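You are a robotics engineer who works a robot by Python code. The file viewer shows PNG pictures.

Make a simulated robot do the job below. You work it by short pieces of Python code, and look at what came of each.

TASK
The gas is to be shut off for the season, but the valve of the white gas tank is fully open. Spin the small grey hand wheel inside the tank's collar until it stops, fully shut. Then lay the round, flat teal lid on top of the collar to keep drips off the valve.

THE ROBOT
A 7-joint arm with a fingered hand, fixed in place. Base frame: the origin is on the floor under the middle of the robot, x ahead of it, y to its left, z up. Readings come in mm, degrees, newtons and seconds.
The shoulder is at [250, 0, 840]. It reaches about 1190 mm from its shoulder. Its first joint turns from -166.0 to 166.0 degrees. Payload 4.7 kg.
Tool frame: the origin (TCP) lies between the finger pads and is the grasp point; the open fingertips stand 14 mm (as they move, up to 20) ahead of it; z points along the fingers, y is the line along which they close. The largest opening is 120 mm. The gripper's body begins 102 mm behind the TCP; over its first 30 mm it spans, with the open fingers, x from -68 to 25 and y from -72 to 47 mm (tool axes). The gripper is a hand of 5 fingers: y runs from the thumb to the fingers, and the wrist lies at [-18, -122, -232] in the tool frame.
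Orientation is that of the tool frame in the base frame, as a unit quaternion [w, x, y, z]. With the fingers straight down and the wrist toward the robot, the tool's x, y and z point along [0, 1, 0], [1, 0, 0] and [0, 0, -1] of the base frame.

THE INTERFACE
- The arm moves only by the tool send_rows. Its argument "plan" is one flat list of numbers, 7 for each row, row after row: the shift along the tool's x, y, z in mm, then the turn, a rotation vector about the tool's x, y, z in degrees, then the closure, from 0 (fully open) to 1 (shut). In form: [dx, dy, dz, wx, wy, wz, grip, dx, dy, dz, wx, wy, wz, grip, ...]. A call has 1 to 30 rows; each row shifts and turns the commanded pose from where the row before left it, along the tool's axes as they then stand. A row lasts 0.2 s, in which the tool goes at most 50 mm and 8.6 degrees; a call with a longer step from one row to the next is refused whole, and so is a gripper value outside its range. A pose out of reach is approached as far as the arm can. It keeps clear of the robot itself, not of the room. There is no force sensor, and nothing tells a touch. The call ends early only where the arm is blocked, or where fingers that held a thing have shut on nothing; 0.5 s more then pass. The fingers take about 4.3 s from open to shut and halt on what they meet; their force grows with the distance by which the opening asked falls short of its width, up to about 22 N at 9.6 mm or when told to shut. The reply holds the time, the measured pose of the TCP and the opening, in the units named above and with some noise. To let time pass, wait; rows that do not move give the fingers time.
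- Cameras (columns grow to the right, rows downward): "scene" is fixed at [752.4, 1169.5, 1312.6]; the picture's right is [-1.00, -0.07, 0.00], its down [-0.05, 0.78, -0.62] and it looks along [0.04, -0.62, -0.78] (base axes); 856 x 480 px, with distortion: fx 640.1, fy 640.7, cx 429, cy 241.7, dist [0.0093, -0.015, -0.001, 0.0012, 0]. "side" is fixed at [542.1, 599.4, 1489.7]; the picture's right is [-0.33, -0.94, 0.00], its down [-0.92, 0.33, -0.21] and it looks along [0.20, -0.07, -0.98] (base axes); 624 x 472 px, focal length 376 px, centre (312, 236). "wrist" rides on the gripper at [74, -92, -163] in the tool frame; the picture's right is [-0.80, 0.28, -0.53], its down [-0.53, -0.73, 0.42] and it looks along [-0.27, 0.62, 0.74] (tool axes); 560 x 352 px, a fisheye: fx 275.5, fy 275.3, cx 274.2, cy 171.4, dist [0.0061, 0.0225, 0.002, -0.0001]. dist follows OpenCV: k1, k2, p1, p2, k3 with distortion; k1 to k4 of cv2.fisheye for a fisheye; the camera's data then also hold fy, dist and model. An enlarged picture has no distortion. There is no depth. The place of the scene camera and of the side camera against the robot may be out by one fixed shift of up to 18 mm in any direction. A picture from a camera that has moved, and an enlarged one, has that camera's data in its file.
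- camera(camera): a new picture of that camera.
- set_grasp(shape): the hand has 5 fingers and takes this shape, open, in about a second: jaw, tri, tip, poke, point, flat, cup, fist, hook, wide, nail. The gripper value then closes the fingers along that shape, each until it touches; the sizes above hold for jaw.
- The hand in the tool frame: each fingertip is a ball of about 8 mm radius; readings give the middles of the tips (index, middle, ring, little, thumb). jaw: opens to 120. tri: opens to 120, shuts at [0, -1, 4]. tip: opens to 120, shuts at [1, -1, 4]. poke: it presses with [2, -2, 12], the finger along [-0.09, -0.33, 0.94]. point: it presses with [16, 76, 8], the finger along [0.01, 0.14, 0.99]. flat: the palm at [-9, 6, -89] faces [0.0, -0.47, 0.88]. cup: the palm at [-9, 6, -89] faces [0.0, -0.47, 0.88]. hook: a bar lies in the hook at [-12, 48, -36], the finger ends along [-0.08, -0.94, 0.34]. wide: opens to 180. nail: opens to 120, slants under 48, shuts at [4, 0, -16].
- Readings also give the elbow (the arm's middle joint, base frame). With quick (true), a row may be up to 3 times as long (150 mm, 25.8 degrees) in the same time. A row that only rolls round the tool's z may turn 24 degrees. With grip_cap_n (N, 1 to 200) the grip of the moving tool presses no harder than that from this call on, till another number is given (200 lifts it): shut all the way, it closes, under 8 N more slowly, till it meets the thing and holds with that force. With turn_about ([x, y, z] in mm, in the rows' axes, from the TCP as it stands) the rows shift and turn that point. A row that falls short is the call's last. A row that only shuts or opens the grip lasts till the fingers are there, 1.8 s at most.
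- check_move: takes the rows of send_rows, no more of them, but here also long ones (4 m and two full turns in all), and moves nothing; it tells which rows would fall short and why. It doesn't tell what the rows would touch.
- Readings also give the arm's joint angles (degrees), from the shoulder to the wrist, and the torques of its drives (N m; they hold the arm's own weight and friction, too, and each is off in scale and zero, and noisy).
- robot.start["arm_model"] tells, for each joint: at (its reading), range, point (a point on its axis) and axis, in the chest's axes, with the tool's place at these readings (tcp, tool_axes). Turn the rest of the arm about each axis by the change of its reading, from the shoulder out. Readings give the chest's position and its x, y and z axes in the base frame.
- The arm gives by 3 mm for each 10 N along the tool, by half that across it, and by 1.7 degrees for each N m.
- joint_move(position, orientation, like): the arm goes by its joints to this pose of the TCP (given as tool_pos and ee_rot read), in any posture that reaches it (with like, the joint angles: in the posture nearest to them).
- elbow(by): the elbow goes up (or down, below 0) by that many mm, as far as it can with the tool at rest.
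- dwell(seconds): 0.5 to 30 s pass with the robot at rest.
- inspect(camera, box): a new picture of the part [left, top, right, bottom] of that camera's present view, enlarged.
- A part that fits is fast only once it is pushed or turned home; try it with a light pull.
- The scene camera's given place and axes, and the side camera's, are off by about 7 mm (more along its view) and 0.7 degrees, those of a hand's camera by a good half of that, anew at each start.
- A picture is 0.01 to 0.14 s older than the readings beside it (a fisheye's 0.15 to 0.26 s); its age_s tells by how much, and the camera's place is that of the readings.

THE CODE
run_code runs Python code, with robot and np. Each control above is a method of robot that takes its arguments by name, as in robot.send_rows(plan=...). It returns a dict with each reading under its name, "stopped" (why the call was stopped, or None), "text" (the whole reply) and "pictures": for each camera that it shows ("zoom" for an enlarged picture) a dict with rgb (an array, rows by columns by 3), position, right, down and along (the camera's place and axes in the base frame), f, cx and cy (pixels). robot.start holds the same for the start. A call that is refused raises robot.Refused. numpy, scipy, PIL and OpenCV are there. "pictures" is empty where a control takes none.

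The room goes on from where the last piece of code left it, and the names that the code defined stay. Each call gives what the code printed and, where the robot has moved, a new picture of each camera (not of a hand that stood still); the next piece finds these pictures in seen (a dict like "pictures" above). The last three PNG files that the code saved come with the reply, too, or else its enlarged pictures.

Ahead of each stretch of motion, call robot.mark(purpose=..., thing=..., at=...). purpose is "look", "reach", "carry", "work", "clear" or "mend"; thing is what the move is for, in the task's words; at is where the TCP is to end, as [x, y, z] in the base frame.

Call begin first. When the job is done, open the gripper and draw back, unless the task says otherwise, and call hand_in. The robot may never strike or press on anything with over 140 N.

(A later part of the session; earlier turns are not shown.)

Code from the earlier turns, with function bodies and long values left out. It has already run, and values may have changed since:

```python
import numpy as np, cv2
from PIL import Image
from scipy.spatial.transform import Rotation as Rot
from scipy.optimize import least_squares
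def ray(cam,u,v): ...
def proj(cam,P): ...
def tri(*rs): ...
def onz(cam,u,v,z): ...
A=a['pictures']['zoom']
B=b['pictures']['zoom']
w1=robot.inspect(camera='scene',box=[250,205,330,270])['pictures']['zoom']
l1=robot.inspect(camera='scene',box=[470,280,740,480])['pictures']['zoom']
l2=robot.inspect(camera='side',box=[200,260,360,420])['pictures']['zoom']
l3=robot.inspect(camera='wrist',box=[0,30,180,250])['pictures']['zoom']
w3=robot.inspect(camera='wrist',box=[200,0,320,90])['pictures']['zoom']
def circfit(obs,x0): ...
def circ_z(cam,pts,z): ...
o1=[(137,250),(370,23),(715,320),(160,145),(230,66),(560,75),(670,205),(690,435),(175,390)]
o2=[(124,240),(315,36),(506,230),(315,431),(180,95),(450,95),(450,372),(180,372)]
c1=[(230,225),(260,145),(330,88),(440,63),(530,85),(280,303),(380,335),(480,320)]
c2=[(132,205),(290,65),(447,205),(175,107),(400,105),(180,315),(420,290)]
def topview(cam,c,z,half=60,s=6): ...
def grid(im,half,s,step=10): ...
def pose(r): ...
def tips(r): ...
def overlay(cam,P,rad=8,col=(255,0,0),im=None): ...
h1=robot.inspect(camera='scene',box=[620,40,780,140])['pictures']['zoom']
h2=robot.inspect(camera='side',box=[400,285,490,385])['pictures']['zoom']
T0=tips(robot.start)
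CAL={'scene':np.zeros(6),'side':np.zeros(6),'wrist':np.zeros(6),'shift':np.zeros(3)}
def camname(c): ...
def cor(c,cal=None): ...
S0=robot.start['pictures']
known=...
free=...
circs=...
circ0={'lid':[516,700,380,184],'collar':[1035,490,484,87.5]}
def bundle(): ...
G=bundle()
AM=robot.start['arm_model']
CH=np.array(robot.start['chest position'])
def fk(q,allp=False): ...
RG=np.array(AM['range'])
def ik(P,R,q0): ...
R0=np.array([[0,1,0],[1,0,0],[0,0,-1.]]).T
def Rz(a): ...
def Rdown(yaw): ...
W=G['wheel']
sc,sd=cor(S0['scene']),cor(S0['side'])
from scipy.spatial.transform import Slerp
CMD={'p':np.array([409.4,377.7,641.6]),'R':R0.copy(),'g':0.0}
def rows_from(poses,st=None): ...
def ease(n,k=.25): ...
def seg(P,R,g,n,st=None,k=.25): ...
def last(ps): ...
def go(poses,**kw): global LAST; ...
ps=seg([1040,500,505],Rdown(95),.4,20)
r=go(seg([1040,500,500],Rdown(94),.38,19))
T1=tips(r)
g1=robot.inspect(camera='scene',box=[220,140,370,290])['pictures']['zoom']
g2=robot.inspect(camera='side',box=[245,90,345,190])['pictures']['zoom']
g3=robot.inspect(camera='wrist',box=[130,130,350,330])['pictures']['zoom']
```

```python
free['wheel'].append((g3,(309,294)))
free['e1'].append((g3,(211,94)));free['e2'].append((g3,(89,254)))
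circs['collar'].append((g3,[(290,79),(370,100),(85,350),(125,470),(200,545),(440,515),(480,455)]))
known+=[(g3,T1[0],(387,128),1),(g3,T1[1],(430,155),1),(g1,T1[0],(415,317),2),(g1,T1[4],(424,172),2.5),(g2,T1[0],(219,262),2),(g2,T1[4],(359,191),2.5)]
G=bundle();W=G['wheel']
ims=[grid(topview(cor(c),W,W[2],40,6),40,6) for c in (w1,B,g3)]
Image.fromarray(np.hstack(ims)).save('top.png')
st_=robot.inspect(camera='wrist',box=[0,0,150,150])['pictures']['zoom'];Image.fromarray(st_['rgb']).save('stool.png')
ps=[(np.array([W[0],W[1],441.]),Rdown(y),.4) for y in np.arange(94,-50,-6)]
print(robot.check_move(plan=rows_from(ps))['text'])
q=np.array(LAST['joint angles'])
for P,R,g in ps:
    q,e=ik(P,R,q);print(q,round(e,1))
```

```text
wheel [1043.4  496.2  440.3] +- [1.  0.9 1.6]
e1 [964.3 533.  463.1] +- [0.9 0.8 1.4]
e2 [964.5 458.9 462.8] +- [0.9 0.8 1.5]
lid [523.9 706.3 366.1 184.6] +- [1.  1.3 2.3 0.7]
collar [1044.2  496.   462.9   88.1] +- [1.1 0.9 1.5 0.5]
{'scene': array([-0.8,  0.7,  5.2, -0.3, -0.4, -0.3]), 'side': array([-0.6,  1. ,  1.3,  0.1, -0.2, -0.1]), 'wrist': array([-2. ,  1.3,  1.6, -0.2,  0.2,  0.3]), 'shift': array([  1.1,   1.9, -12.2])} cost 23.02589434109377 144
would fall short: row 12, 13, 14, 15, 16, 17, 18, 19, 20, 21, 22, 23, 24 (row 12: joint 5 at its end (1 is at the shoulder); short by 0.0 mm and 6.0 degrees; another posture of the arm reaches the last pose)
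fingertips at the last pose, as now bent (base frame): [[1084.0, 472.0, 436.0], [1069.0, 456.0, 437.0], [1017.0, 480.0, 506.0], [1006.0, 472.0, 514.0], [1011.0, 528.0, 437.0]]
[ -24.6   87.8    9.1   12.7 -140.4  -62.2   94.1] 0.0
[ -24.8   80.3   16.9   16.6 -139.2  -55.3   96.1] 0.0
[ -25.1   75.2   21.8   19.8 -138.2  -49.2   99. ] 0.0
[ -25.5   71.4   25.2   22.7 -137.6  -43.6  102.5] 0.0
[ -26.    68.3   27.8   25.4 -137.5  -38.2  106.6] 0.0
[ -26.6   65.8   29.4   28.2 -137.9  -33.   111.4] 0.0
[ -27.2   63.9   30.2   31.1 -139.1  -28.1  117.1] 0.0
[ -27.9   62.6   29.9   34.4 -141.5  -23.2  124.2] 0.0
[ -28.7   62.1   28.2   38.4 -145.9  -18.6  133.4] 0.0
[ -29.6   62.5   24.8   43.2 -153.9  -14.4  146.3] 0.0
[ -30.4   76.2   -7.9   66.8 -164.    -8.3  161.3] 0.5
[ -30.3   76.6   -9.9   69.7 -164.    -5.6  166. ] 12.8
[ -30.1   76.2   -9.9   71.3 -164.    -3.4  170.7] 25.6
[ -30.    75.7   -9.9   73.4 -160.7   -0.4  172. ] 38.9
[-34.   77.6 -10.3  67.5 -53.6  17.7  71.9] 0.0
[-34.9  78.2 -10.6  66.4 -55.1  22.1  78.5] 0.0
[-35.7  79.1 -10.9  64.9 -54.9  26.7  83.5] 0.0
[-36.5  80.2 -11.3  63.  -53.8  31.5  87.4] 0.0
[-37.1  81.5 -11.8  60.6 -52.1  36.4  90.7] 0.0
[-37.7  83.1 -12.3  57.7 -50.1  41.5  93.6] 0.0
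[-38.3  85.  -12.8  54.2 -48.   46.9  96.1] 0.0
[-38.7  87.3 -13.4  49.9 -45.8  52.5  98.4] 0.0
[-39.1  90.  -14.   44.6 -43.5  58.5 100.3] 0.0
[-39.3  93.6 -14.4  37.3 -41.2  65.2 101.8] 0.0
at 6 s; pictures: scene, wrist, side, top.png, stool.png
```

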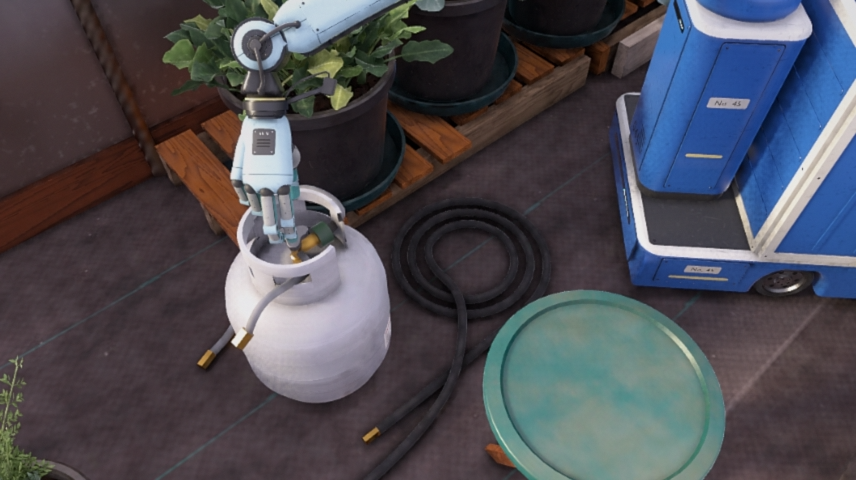

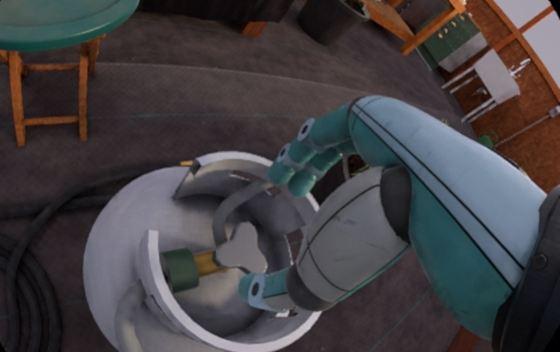

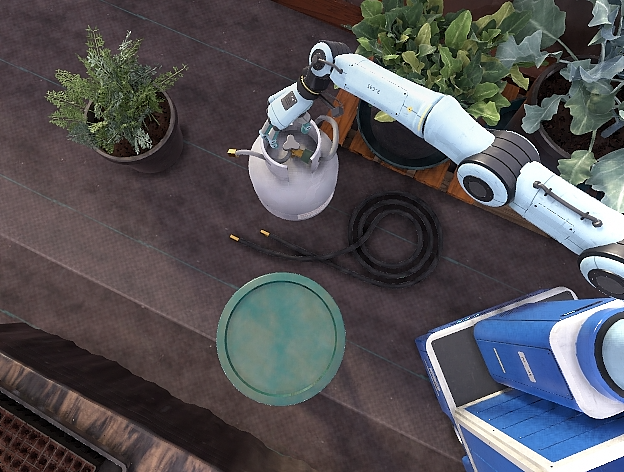

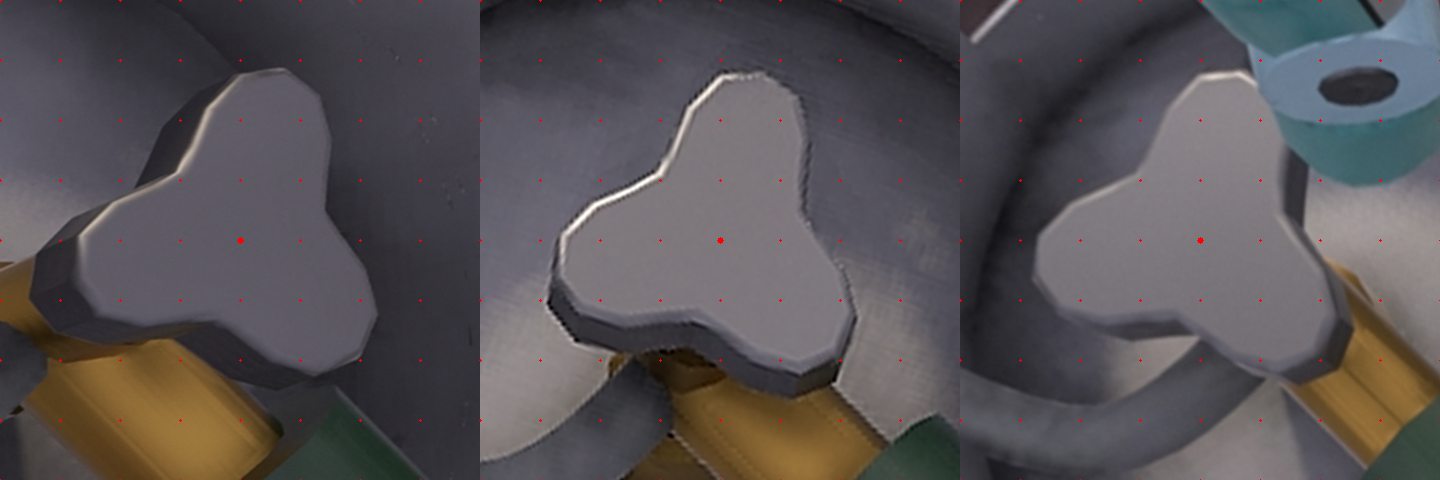

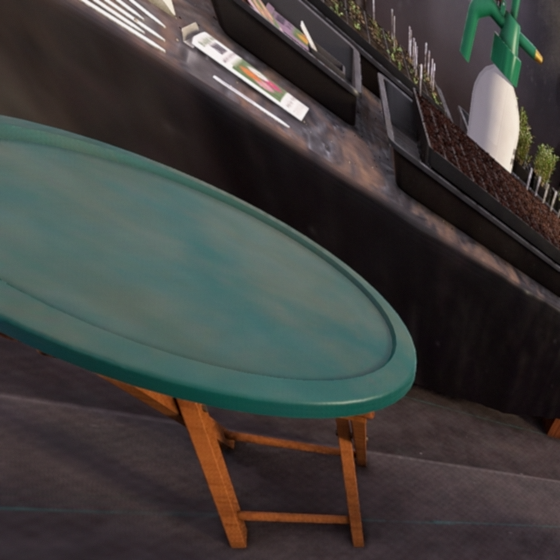

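```python
WC=np.array([1044.2,496.3])
def Rx(a): return Rot.from_euler('x',a,degrees=True).as_matrix()
def wpose(yaw,tilt,g,z=436.,oy=-3.):
    # tilt>0: the wrist lower, the fingers higher; the point (0,oy,4.5) of the tool lies on the wheel's axis
    R=Rdown(yaw)@Rx(-tilt)
    return (np.array([WC[0],WC[1],z])-R@np.array([0,oy,4.5]),R,g)
P,R,_=wpose(0,6,0);print('wrist',P+R@[-18,-122,-232])
for tilt in (2,3,4,5,6,7,8,10):
    ps=[wpose(y,tilt,.4) for y in np.arange(96,-41,-5)]
    print(tilt,robot.check_move(plan=rows_from(ps))['text'].split('\n')[0][-200:])
    q=np.array(LAST['joint angles'])
    for i,(P,R,g) in enumerate(ps):
        q,e=ik(P,R,q)
        if tilt in(4,6) and i%3==0: print('   ',96-5*i,q,round(e,1))
print('green top',tri(ray(cor(w1),660,122),ray(cor(B),410,275)))
print('wheel bottom',tri(ray(cor(w1),432,334),(np.append(onz(cor(w1),428,310,440.3)[:2],0),np.array([0,0,1.]))))
print('green inner face centre',tri(ray(cor(w1),618,244),ray(cor(B),354,288),ray(cor(g3),197,337)))
print([np.linalg.norm(onz(cor(B),368,254,400)-onz(cor(B),341,318,400))])
```

```text
wrist [901.1 478.3 658.8]
2 short: row 15, 16, 17, 18, 19, 20, 21, 22, 23, 24, 25, 26, 27, 28 (row 15: joint 5 at its end (1 is at the shoulder); short by 0.0 mm and 6.0 degrees; another posture of the arm reaches the last pose)
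3 short: row 15, 16, 17, 18, 19, 20, 21, 22, 23, 24, 25, 26, 27, 28 (row 15: joint 5 at its end (1 is at the shoulder); short by 0.0 mm and 6.0 degrees; another posture of the arm reaches the last pose)
4 short: row 15, 16, 17, 18, 19, 20, 21, 22, 23, 24, 25, 26, 27, 28 (row 15: joint 5 at its end (1 is at the shoulder); short by 0.0 mm and 5.0 degrees; another posture of the arm reaches the last pose)
    96 [ -23.7   90.8    6.2   12.  -136.1  -64.2   90.2] 0.0
    81 [ -24.4   73.5   23.9   21.5 -131.6  -47.1   93.7] 0.0
    66 [ -25.8   65.2   31.1   28.1 -128.7  -32.9  101.1] 0.0
    51 [ -27.7   60.8   32.7   35.4 -129.   -19.5  112.6] 0.0
    36 [ -30.    63.8   18.6   52.3 -138.8   -6.   134.4] 0.0
    21 [-32.6  76.4  -9.8  71.  -75.5   7.8  84.1] 0.0
    6 [-35.   77.5 -10.2  69.1 -71.6  19.6  93.3] 0.0
    -9 [-37.2  80.  -11.1  64.4 -63.4  32.   97.7] 0.0
    -24 [-38.9  84.3 -12.4  56.6 -55.3  45.3 101.3] 0.0
    -39 [-39.9  91.1 -14.   43.6 -47.7  60.4 104. ] 0.0
5 every row is in reach
6 every row is in reach
    96 [ -23.2   89.9    8.1   11.6 -133.6  -64.2   88.4] 0.0
    81 [ -24.    72.6   26.4   20.3 -128.6  -47.1   91.1] 0.0
    66 [ -25.4   63.9   34.4   26.5 -124.6  -32.6   97.3] 0.0
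    51 [ -27.5   58.9   37.1   32.9 -122.8  -18.9  106.6] 0.0
    36 [ -30.    60.    27.4   46.9 -124.7   -5.   120.4] 0.0
    21 [-32.7  71.9  -1.3  68.1 -98.4   8.  107.1] 0.0
    6 [-35.3  74.2  -4.1  67.4 -80.6  19.8 102.4] 0.0
    -9 [-37.6  77.2  -5.8  63.  -68.6  32.2 102.9] 0.0
    -24 [-39.3  81.9  -7.9  55.2 -58.6  45.6 104.5] 0.0
    -39 [-40.4  89.5 -10.5  42.3 -50.1  60.9 105.9] 0.0
7 every row is in reach
8 every row is in reach
10 every row is in reach
green top (array([1008.9,  437.2,  408.5]), [0.8, 0.8])
wheel bottom (array([1043.8,  523. ,  431.5]), [0.3, 0.3])
green inner face centre (array([1016.5,  469.5,  400. ]), [1.3, 1.5, 2.7])
[np.float64(43.21324735700938)]
at 6 s; pictures: scene, wrist, side
```

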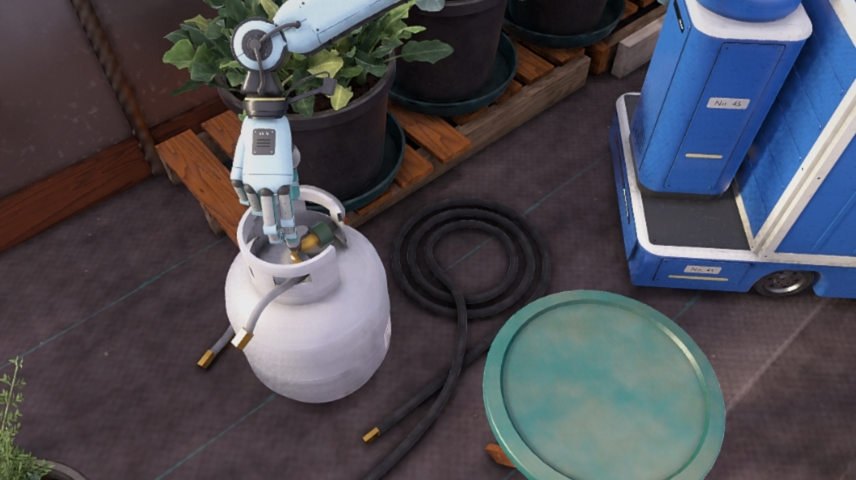

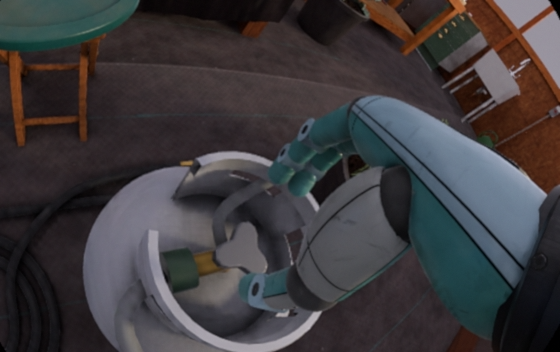

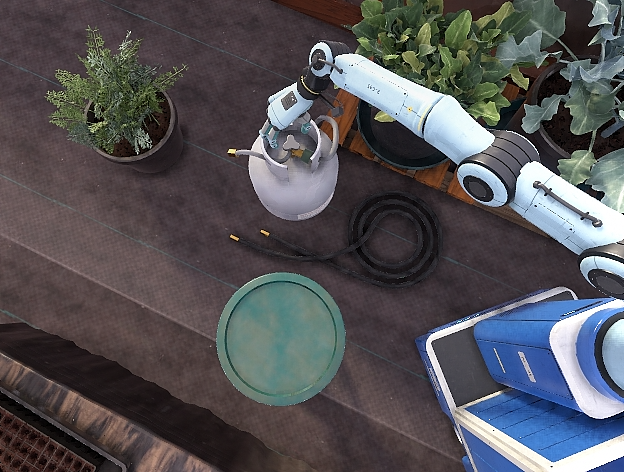

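```python
TILT=5.5
P,R,_=wpose(96,TILT,.38,z=434.8)
robot.mark(purpose='reach',thing='small grey hand wheel',at=[float(v) for v in P])
ps=seg(P,R,.42,6)
ps+=[(P,R,.8),(P,R,.8)]
r=go(ps);print(r['text'])
def lookw(r):
    T=tips(r);print('tips rel',(T-np.append(WC,0))[[0,1,4]])
    out=[]
    for n,cam,box in (('g1','scene',[235,185,355,285]),('g2','side',[252,105,332,180]),('g3','wrist',[190,150,350,310])):
        c=robot.inspect(camera=cam,box=box)['pictures']['zoom'];out.append(c)
        Image.fromarray(c['rgb']).save(n+'.png')
    return out
V=lookw(r)
```

```text
t 8.9 stopped None pos [1045.   499.1  438.9] err [ 1.1  0.3 -0.7] rot err [-0.2 -0.1 -0. ] w 36.9
t: 8.9
tool_pos: [1045.0, 499.1, 438.9]
ee_rot: [-0.002, -0.052, 0.998, 0.046]
gripper_width: 36.9
shape: tri
fingertips: [[11.5, 27.7, 5.4], [-11.1, 23.4, 3.3], [-28.5, -7.4, -74.8], [-43.1, -8.7, -80.5], [0.1, -29.3, 3.3]]
joint angles: [-23.5, 90.2, 4.2, 17.1, -133.7, -62.6, 87.5]
joint torques: [-3.66, -47.1, -29.21, -13.35, 2.21, -0.86, 0.04]
elbow: [692.7, 191.6, 776.6]
joints allow a turn about the tool's z of: [60.0, 0.0]
chest position: [249.5, 0.3, 839.8]
chest axes: [[1.0, -0.0002, -0.0002], [0.0002, 1.0, -0.0001], [0.0002, 0.0001, 1.0]]
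tips rel [[-13.6  29.5 436.1]
 [  9.4  27.4 437.8]
 [  3.7 -25.9 432.9]]
at 9 s; pictures: scene, wrist, side, g1.png, g2.png, g3.png
```

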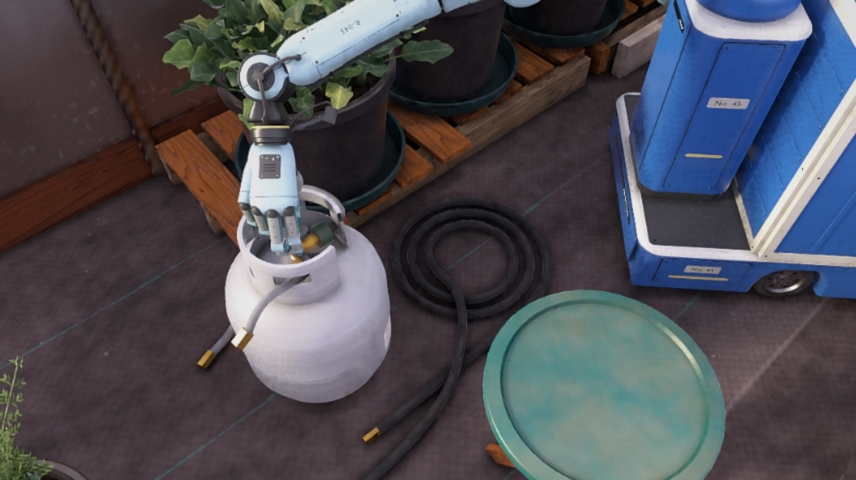

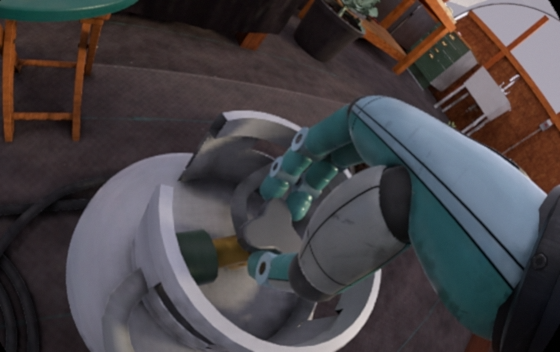

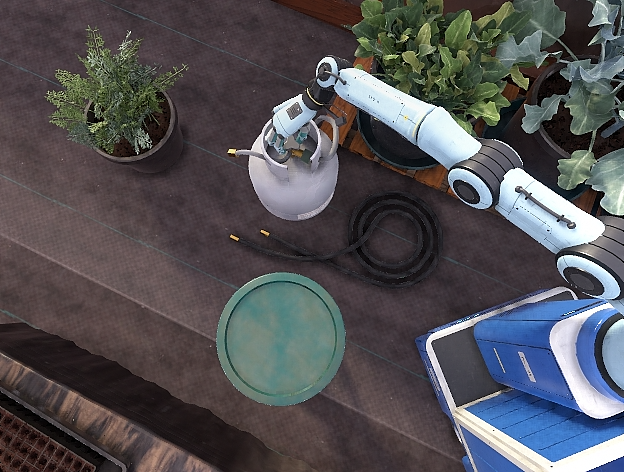

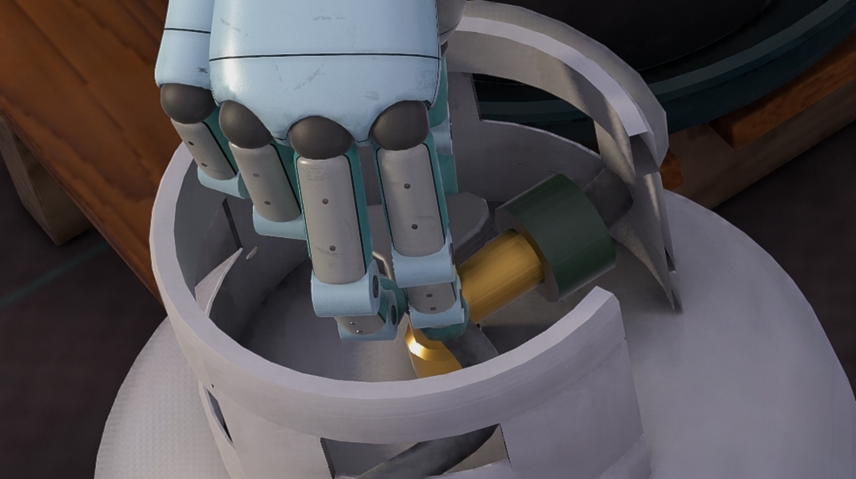

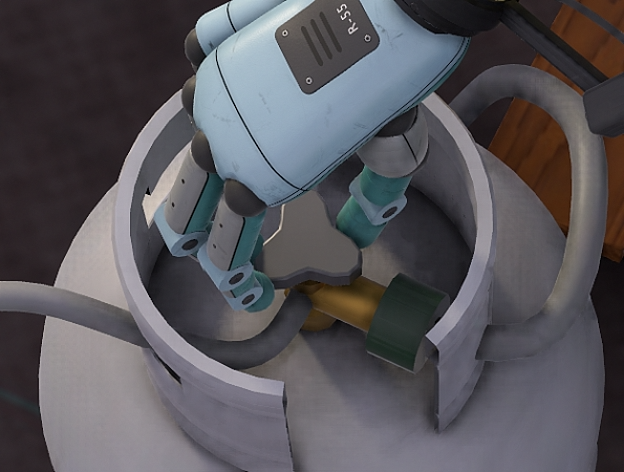

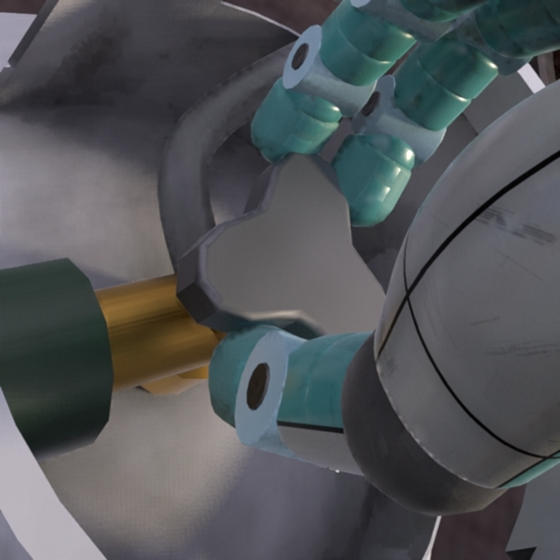

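```python
def arc(y0,y1,g,n,z=434.8,tilt=None,k=.15):
    return [wpose(y0+(y1-y0)*s,TILT if tilt is None else tilt,g,z=z) for s in ease(n,k)]
ps=arc(96,-34,.8,24)
robot.mark(purpose='work',thing='small grey hand wheel',at=[float(v) for v in ps[-1][0]])
r=go(ps);print(r['text']);V=lookw(r)
```

```text
t 14.3 stopped None pos [1046.3  494.3  439.3] err [-0.  -0.6 -0.3] rot err [ 0.1 -0.1  0.3] w 34.7
t: 14.3
tool_pos: [1046.3, 494.3, 439.3]
ee_rot: [0.042, 0.881, 0.471, 0.024]
gripper_width: 34.7
shape: tri
fingertips: [[9.9, 28.2, 5.2], [-10.8, 22.7, 3.6], [-29.4, -4.4, -78.1], [-43.7, -6.4, -84.8], [0.9, -28.4, 2.5]]
joint angles: [-40.0, 87.1, -10.9, 48.4, -52.4, 54.8, 105.2]
joint torques: [-2.59, -46.91, -29.07, -12.98, -1.09, -0.31, 0.11]
elbow: [625.4, 314.7, 866.2]
joints allow a turn about the tool's z of: [10.0, -60.0]
chest position: [249.5, 0.4, 839.8]
chest axes: [[1.0, -0.0001, -0.0002], [0.0001, 1.0, -0.0002], [0.0002, 0.0002, 1.0]]
tips rel [[ 31.4  -9.6 436.9]
 [ 15.2 -23.7 437.9]
 [-20.7  14.3 434.1]]
at 14 s; pictures: scene, wrist, side, g1.png, g2.png, g3.png
```

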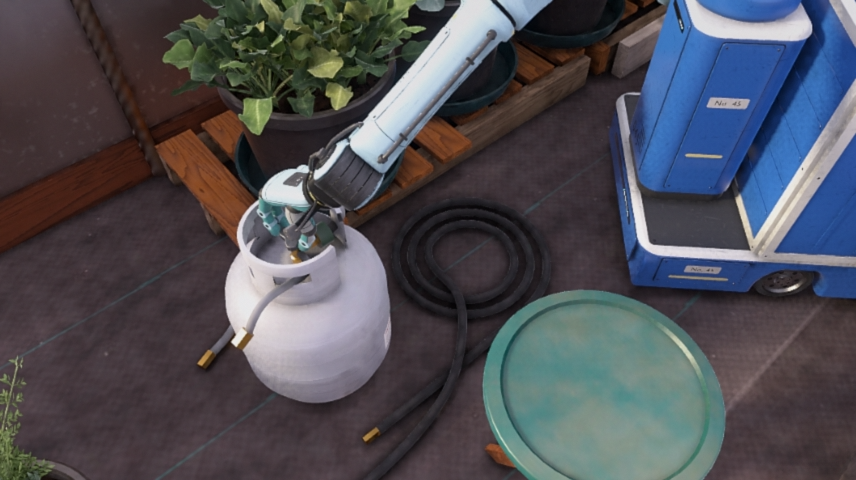

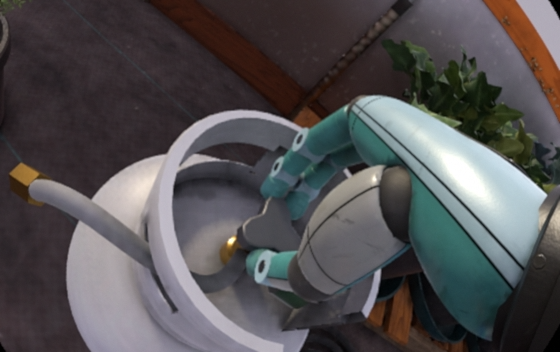

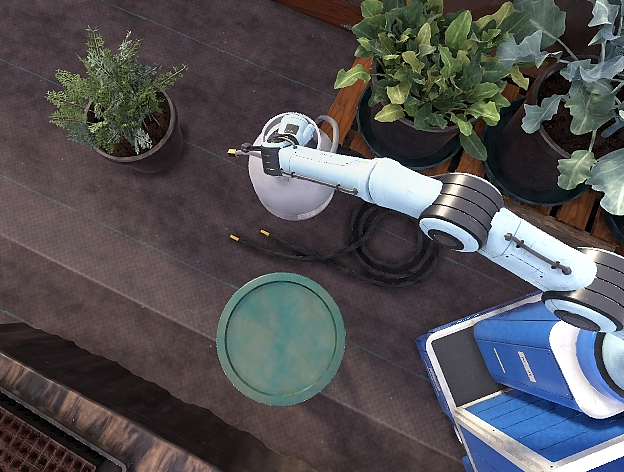

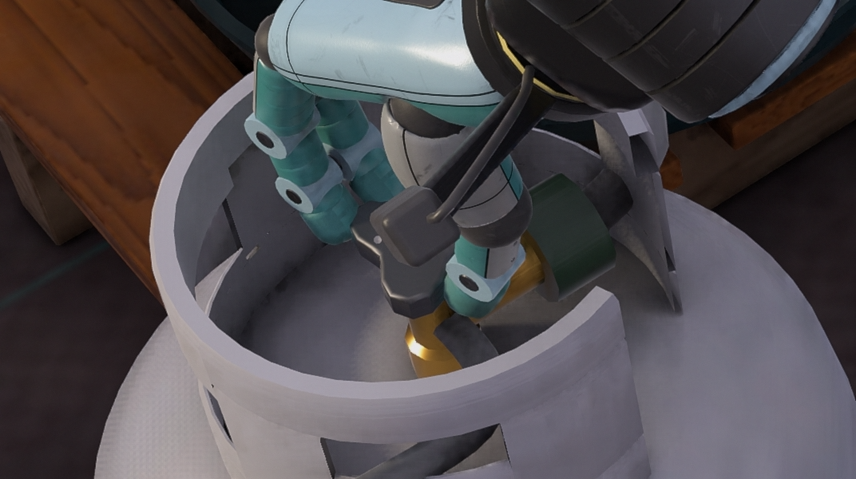

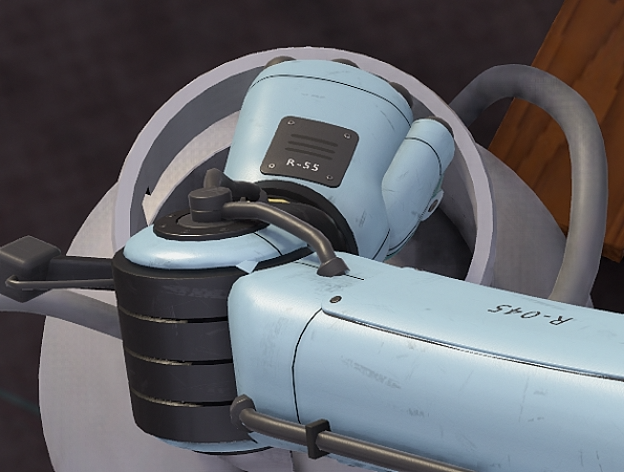

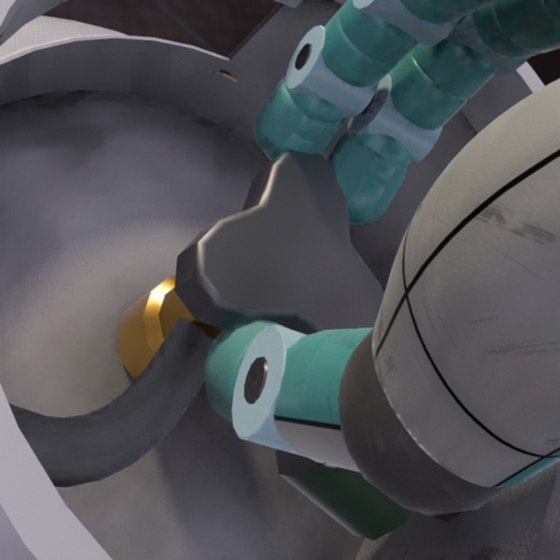

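```python
def back(y0,y1,n=18):
    ps=[wpose(y0,TILT,.42,z=434.8)]
    for s in ease(n,.15):
        ps.append(wpose(y0+(y1-y0)*s,TILT,.42,z=434.8+7*np.sin(np.pi*s)))
    ps+=[wpose(y1,TILT,.42,z=434.8),wpose(y1,TILT,.8,z=434.8)]
    return ps
chk=[wpose(y,TILT,.4,z=434.8+7*np.sin(np.pi*(y+34)/123)) for y in np.linspace(-34,89,16)[1:]]+[wpose(y,TILT,.4,z=434.8) for y in np.linspace(89,-31,16)[1:]]
t=robot.check_move(plan=rows_from(chk))['text'];print(t.split('\n')[0])
if t.startswith('every'):
    ps=back(-34,89)
    robot.mark(purpose='reach',thing='small grey hand wheel',at=[float(v) for v in ps[-1][0]])
    r=go(ps);print(r['text']);V=lookw(r)
```

```text
every row is in reach
t 21.8 stopped None pos [1045.2  499.4  438.9] err [ 1.   0.5 -0.7] rot err [-0.2  0.1 -0.1] w 34.9
t: 21.8
tool_pos: [1045.2, 499.4, 438.9]
ee_rot: [0.0, 0.01, 0.999, 0.046]
gripper_width: 34.9
shape: tri
fingertips: [[11.7, 28.1, 5.3], [-10.6, 23.8, 4.0], [-28.4, -7.4, -73.5], [-43.9, -9.0, -80.4], [-0.2, -28.9, 3.0]]
joint angles: [-23.7, 87.9, -6.3, 39.1, -128.9, -51.6, 84.5]
joint torques: [-1.43, -46.58, -28.27, -11.13, 1.34, -1.04, -0.05]
elbow: [699.1, 197.3, 842.8]
joints allow a turn about the tool's z of: [50.0, -10.0]
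chest position: [249.5, 0.3, 839.8]
chest axes: [[1.0, -0.0001, -0.0002], [0.0001, 1.0, -0.0001], [0.0002, 0.0001, 1.0]]
tips rel [[-10.1  31.8 436.2]
 [ 12.1  27.  437.1]
 [  0.6 -25.4 433.3]]
at 22 s; pictures: scene, wrist, side, g1.png, g2.png, g3.png
```

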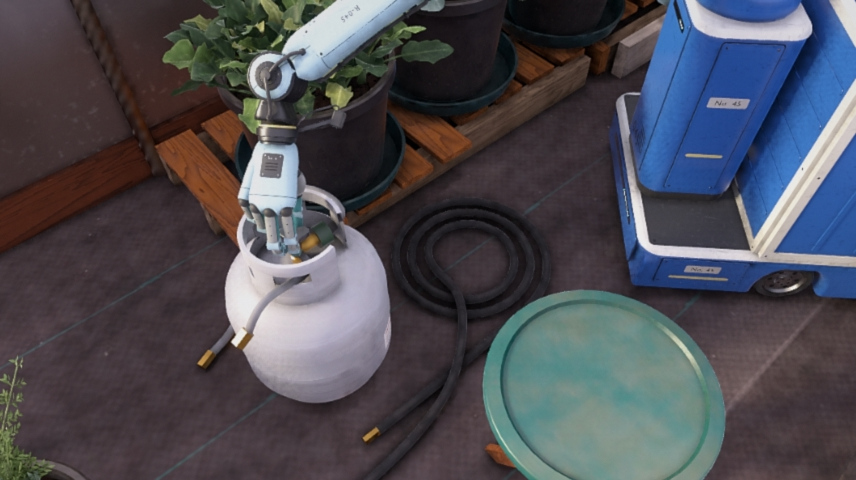

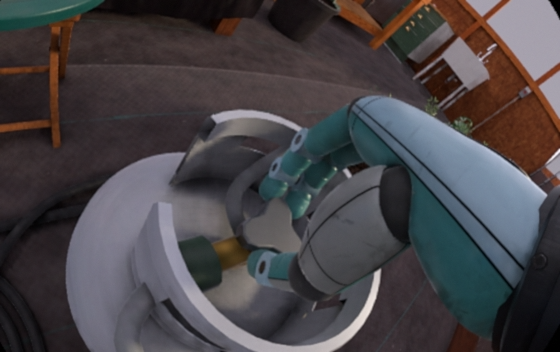

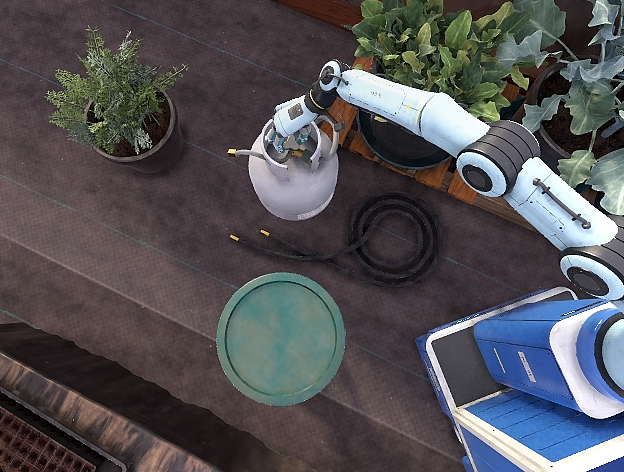

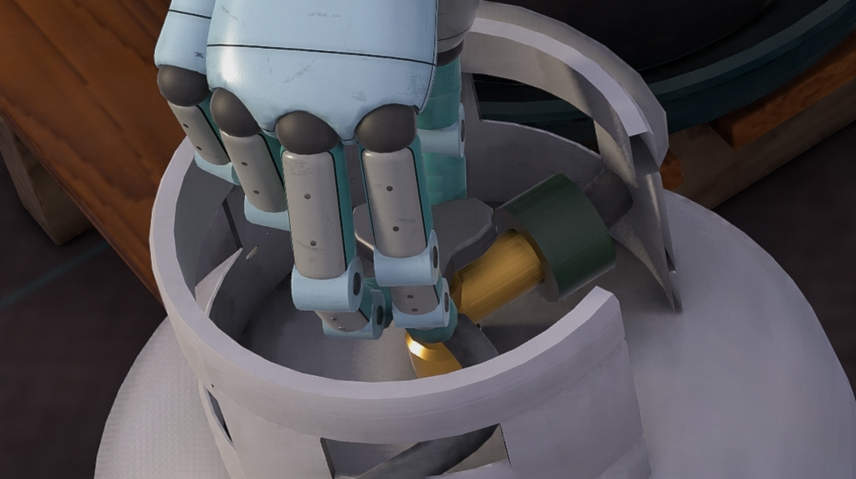

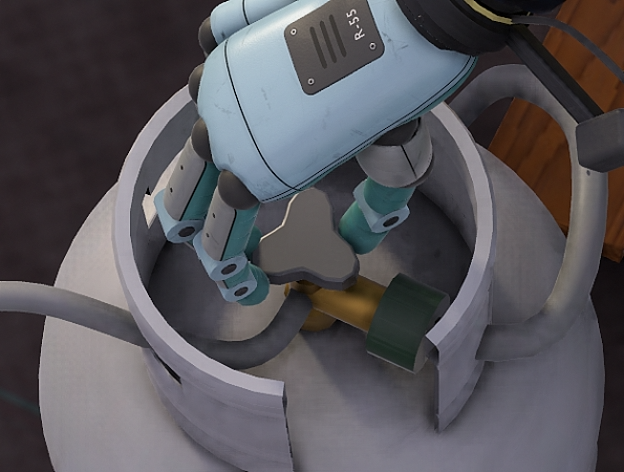

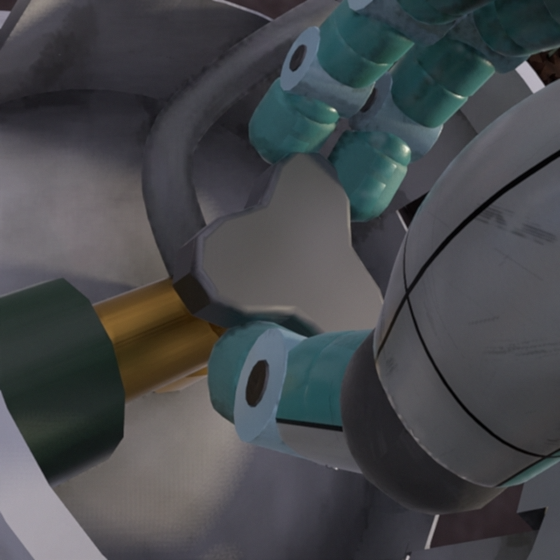

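```python
REF=np.array([[10.8,28.1,5.3],[-10.7,23.3,3.8],[0.3,-28.6,2.8]])
def slip(r):
    d=np.array(r['fingertips'])[[0,1,4]]-REF
    p,R=pose(r);e=np.degrees(Rot.from_matrix(R@CMD['R'].T).as_rotvec())[2]
    print('  tip dev',d.round(1).tolist(),'yaw lag',round(e,2),'tq',r['joint torques'])
    return np.abs(d).max()>3 or e>.9 or r['stopped'] is not None
def stroke(y0=89,y1=-31):
    robot.mark(purpose='work',thing='small grey hand wheel',at=[float(v) for v in wpose(y1,TILT,.8,z=434.8)[0]])
    ym=(y0+y1)/2-10
    for a_,b_,n in ((y0,ym,12),(ym,y1,9)):
        r=go(arc(a_,b_,.8,n))
        if slip(r): return False,r,b_
    return True,r,y1
ok,r,yaw=stroke();print(ok,yaw);V=lookw(r)
```

```text
t 24.6 stopped None pos [1048.3  496.   439. ] err [ 1.7 -1.1 -0.6] rot err [-0.   0.2 -0.3] w 33.6
  tip dev [[0.9, 0.0, 0.0], [-0.1, -0.3, -0.7], [0.1, -0.1, -0.3]] yaw lag -0.26 tq [-2.57, -44.21, -27.71, -11.0, -0.04, -0.73, 0.21]
t 27.0 stopped None pos [1047.1  494.8  438.6] err [ 0.7 -0.2 -1. ] rot err [0.1 0.4 0. ] w 33.2
  tip dev [[0.9, 0.0, 0.0], [-0.1, -0.3, -0.7], [1.2, 0.6, 1.1]] yaw lag 0.03 tq [-3.38, -46.74, -29.92, -12.51, -1.12, -0.63, 0.22]
True -31
tips rel [[ 33.3  -6.1 435.8]
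 [ 17.2 -22.7 437.6]
 [-20.   14.  432.2]]
at 27 s; pictures: scene, wrist, side, g1.png, g2.png, g3.png
```

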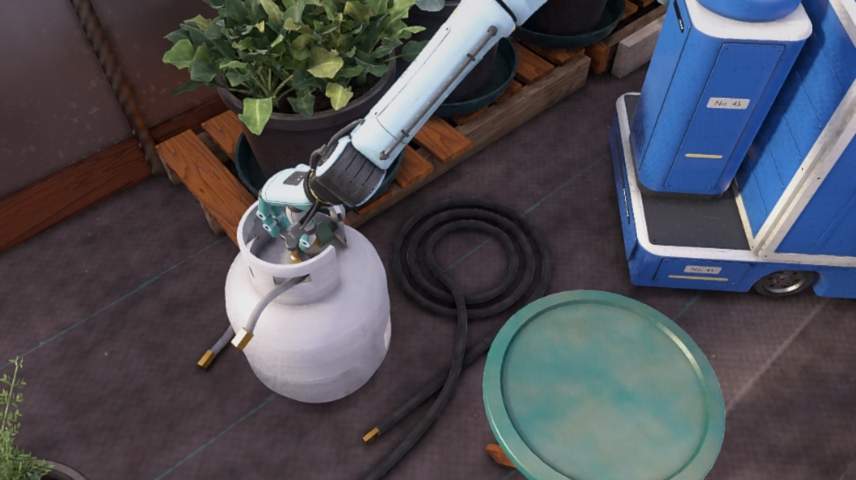

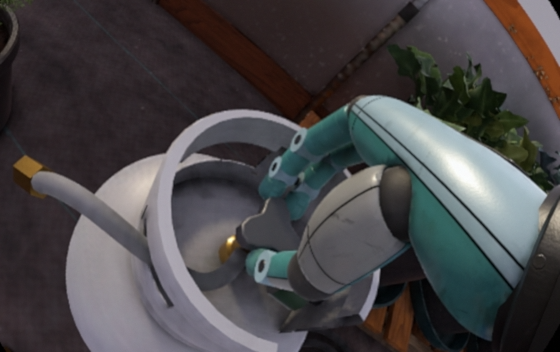

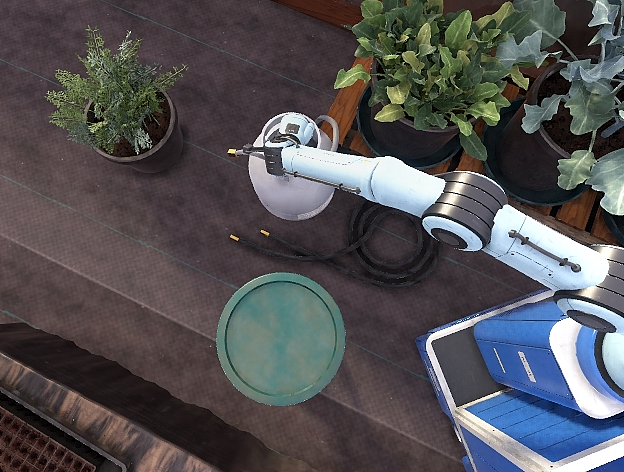

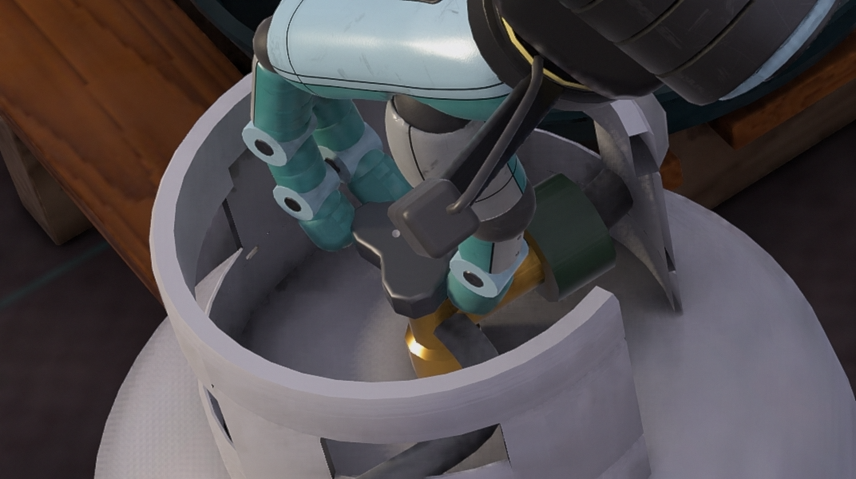

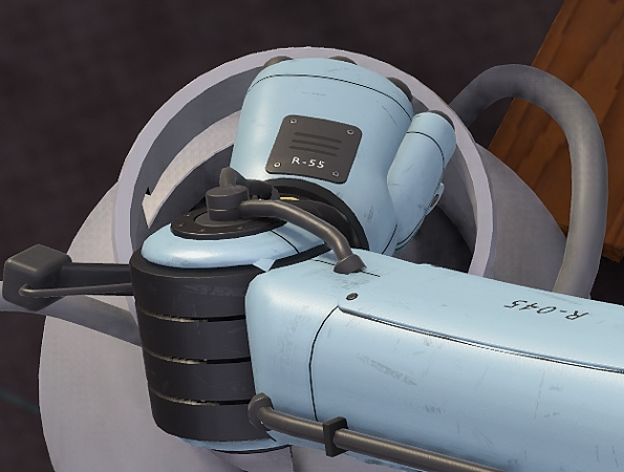

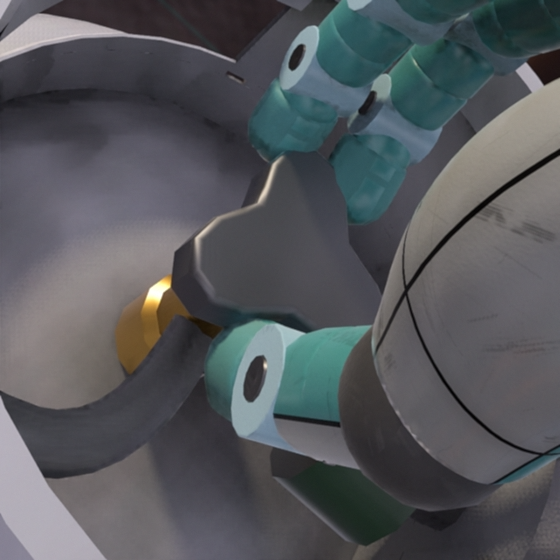

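```python
WC=np.array([1044.9,496.2])
def regrip(y0=-31,y1=89):
    ps=back(y0,y1)
    robot.mark(purpose='reach',thing='small grey hand wheel',at=[float(v) for v in ps[-1][0]])
    r=go(ps);bad=slip(r);print(r['joint angles'])
    return not bad,r
ok,r=regrip()
if ok:
    Vs=lookw(r)
    ok,r,yaw=stroke();print(ok,yaw)
V=lookw(r)
```

```text
t 35.0 stopped None pos [1047.2  498.4  440.1] err [ 2.3 -0.4  0.5] rot err [-0.3 -0.1 -0.5] w 35.1
  tip dev [[0.0, 0.3, -0.6], [-0.4, -1.3, -0.1], [-0.4, 0.3, 0.3]] yaw lag -0.5 tq [-4.06, -46.54, -29.34, -12.62, 1.75, -0.98, 0.04]
[-23.7, 89.8, -10.4, 41.2, -128.9, -51.4, 84.6]
tips rel [[ -7.7  31.2 437.9]
 [ 14.   24.1 438.4]
 [  1.7 -25.7 434.5]]
t 38.0 stopped None pos [1047.7  497.2  438.4] err [ 0.4  0.2 -1.2] rot err [ 0.1 -0.1  0.1] w 33.6
  tip dev [[-0.1, -0.2, -0.2], [0.5, -1.2, 0.6], [-2.6, -0.2, -0.6]] yaw lag 0.15 tq [-4.72, -44.01, -27.93, -11.98, -0.01, -1.44, 0.24]
t 40.2 stopped None pos [1047.8  493.5  439.4] err [ 0.7 -1.4 -0.2] rot err [-0.   0.2  0.1] w 33.8
  tip dev [[-0.1, -0.2, -0.2], [-0.9, -1.2, 0.1], [-1.2, -0.2, 0.2]] yaw lag 0.13 tq [-4.15, -46.61, -30.39, -14.82, -1.2, -1.69, 0.32]
True -31
tips rel [[ 32.6  -8.  436.9]
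 [ 16.1 -24.1 437.6]
 [-21.9  11.1 433.7]]
at 40 s; pictures: scene, wrist, side, g1.png, g2.png, g3.png
```

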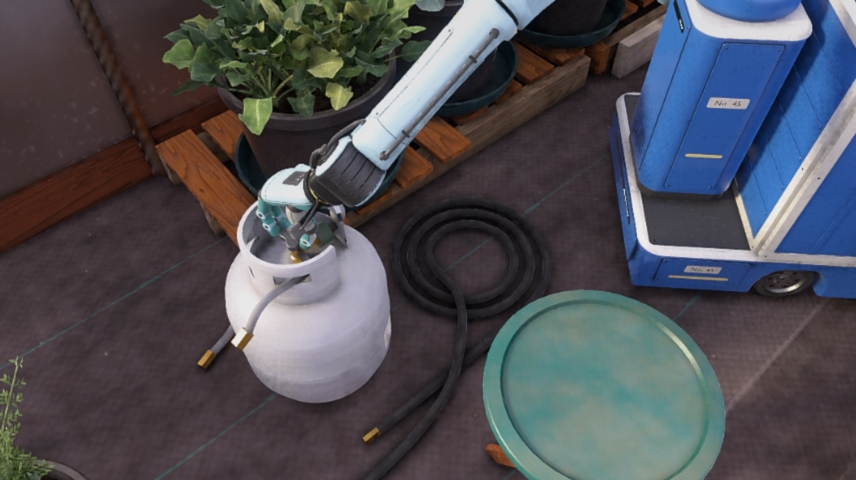

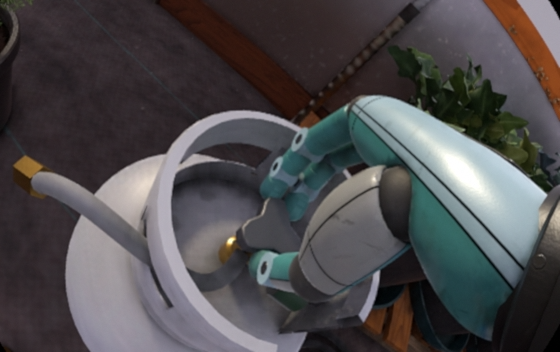

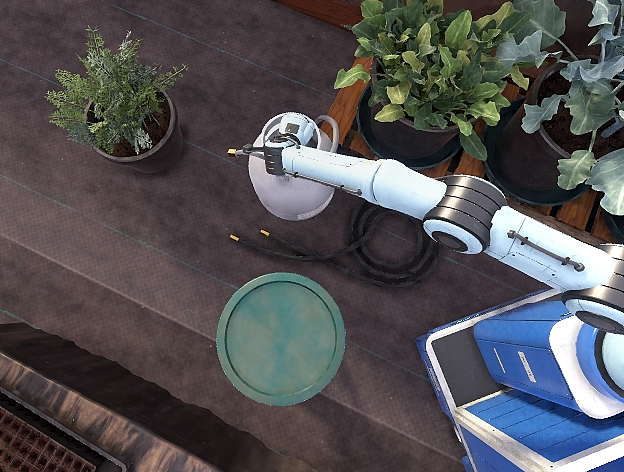

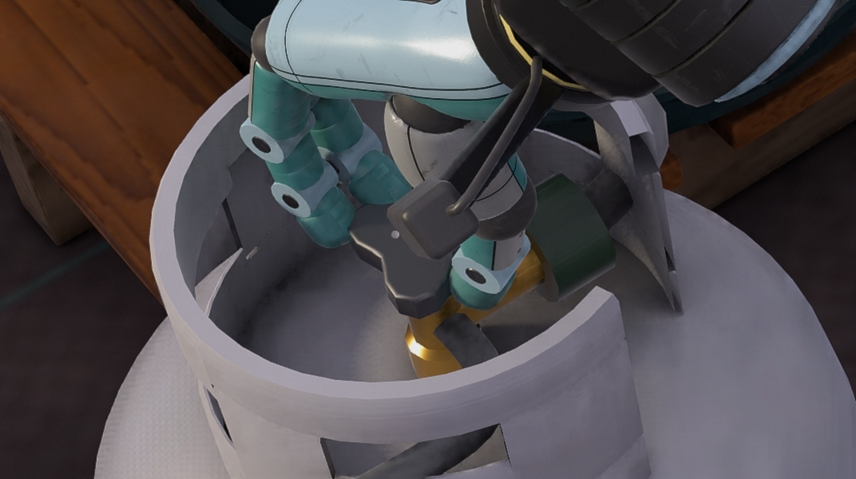

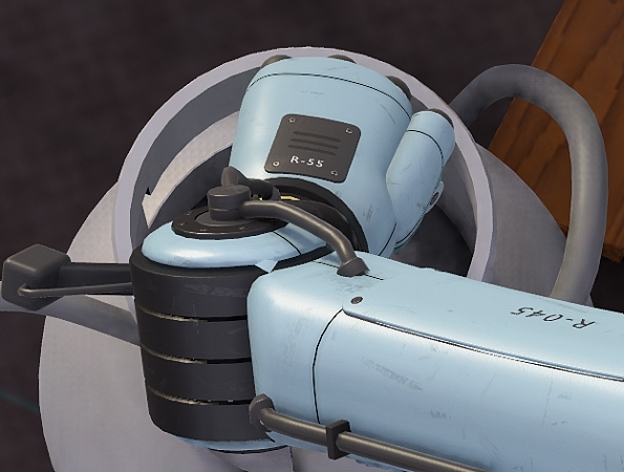

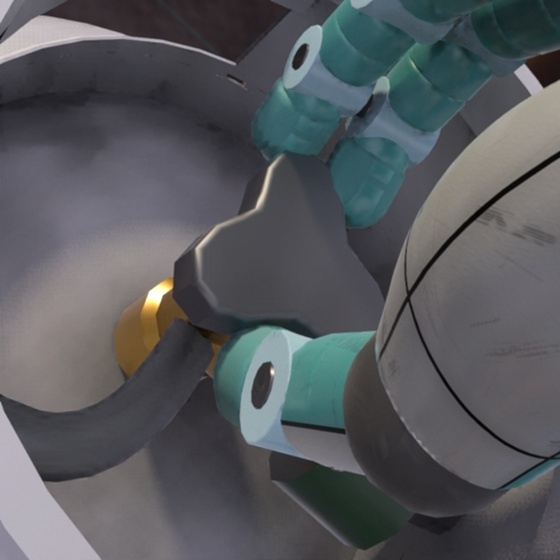

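```python
DZ=-1.2
def wpose(yaw,tilt,g,z=436.,oy=-3.):
    R=Rdown(yaw)@Rx(-tilt)
    return (np.array([WC[0],WC[1],z+DZ])-R@np.array([0,oy,4.5]),R,g)
ok,r=regrip()
if ok:
    Vs=lookw(r)
    ok,r,yaw=stroke();print(ok,yaw)
V=lookw(r)
```

```text
t 46.5 stopped None pos [1045.8  501.   439. ] err [0.9 2.2 0.6] rot err [ 0.  -0.2 -0.2] w 34.7
  tip dev [[0.8, 1.5, -0.6], [0.2, -2.5, -0.6], [-0.5, -0.5, 1.0]] yaw lag -0.16 tq [-1.68, -46.64, -28.13, -11.68, 1.38, -0.98, -0.1]
[-23.7, 90.9, -12.3, 41.9, -128.7, -51.6, 84.3]
tips rel [[-10.1  34.9 437.1]
 [ 11.8  25.6 437.8]
 [  0.5 -23.8 432.4]]
t 49.5 stopped None pos [1048.1  496.1  438.7] err [ 0.8 -0.9  0.3] rot err [0.2 0.1 0. ] w 34.2
  tip dev [[0.8, 1.5, -0.6], [0.2, -2.5, -0.6], [-1.4, 0.5, 0.2]] yaw lag 0.0 tq [-3.31, -41.62, -26.4, -11.36, -0.02, -1.17, 0.22]
t 51.8 stopped None pos [1046.8  491.1  437.6] err [-0.3 -3.8 -0.8] rot err [-0.3  0.5  0. ] w 31.3
  tip dev [[-0.9, -4.5, -1.8], [-0.5, -3.8, -0.9], [-9.8, 2.7, -0.8]] yaw lag 0.01 tq [-7.2, -48.41, -33.35, -16.72, -1.26, -3.38, 0.65]
False -31
tips rel [[ 27.4  -8.9 436.2]
 [ 13.  -24.8 436.6]
 [-25.   -0.1 433.3]]
at 52 s; pictures: scene, wrist, side, g1.png, g2.png, g3.png
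```

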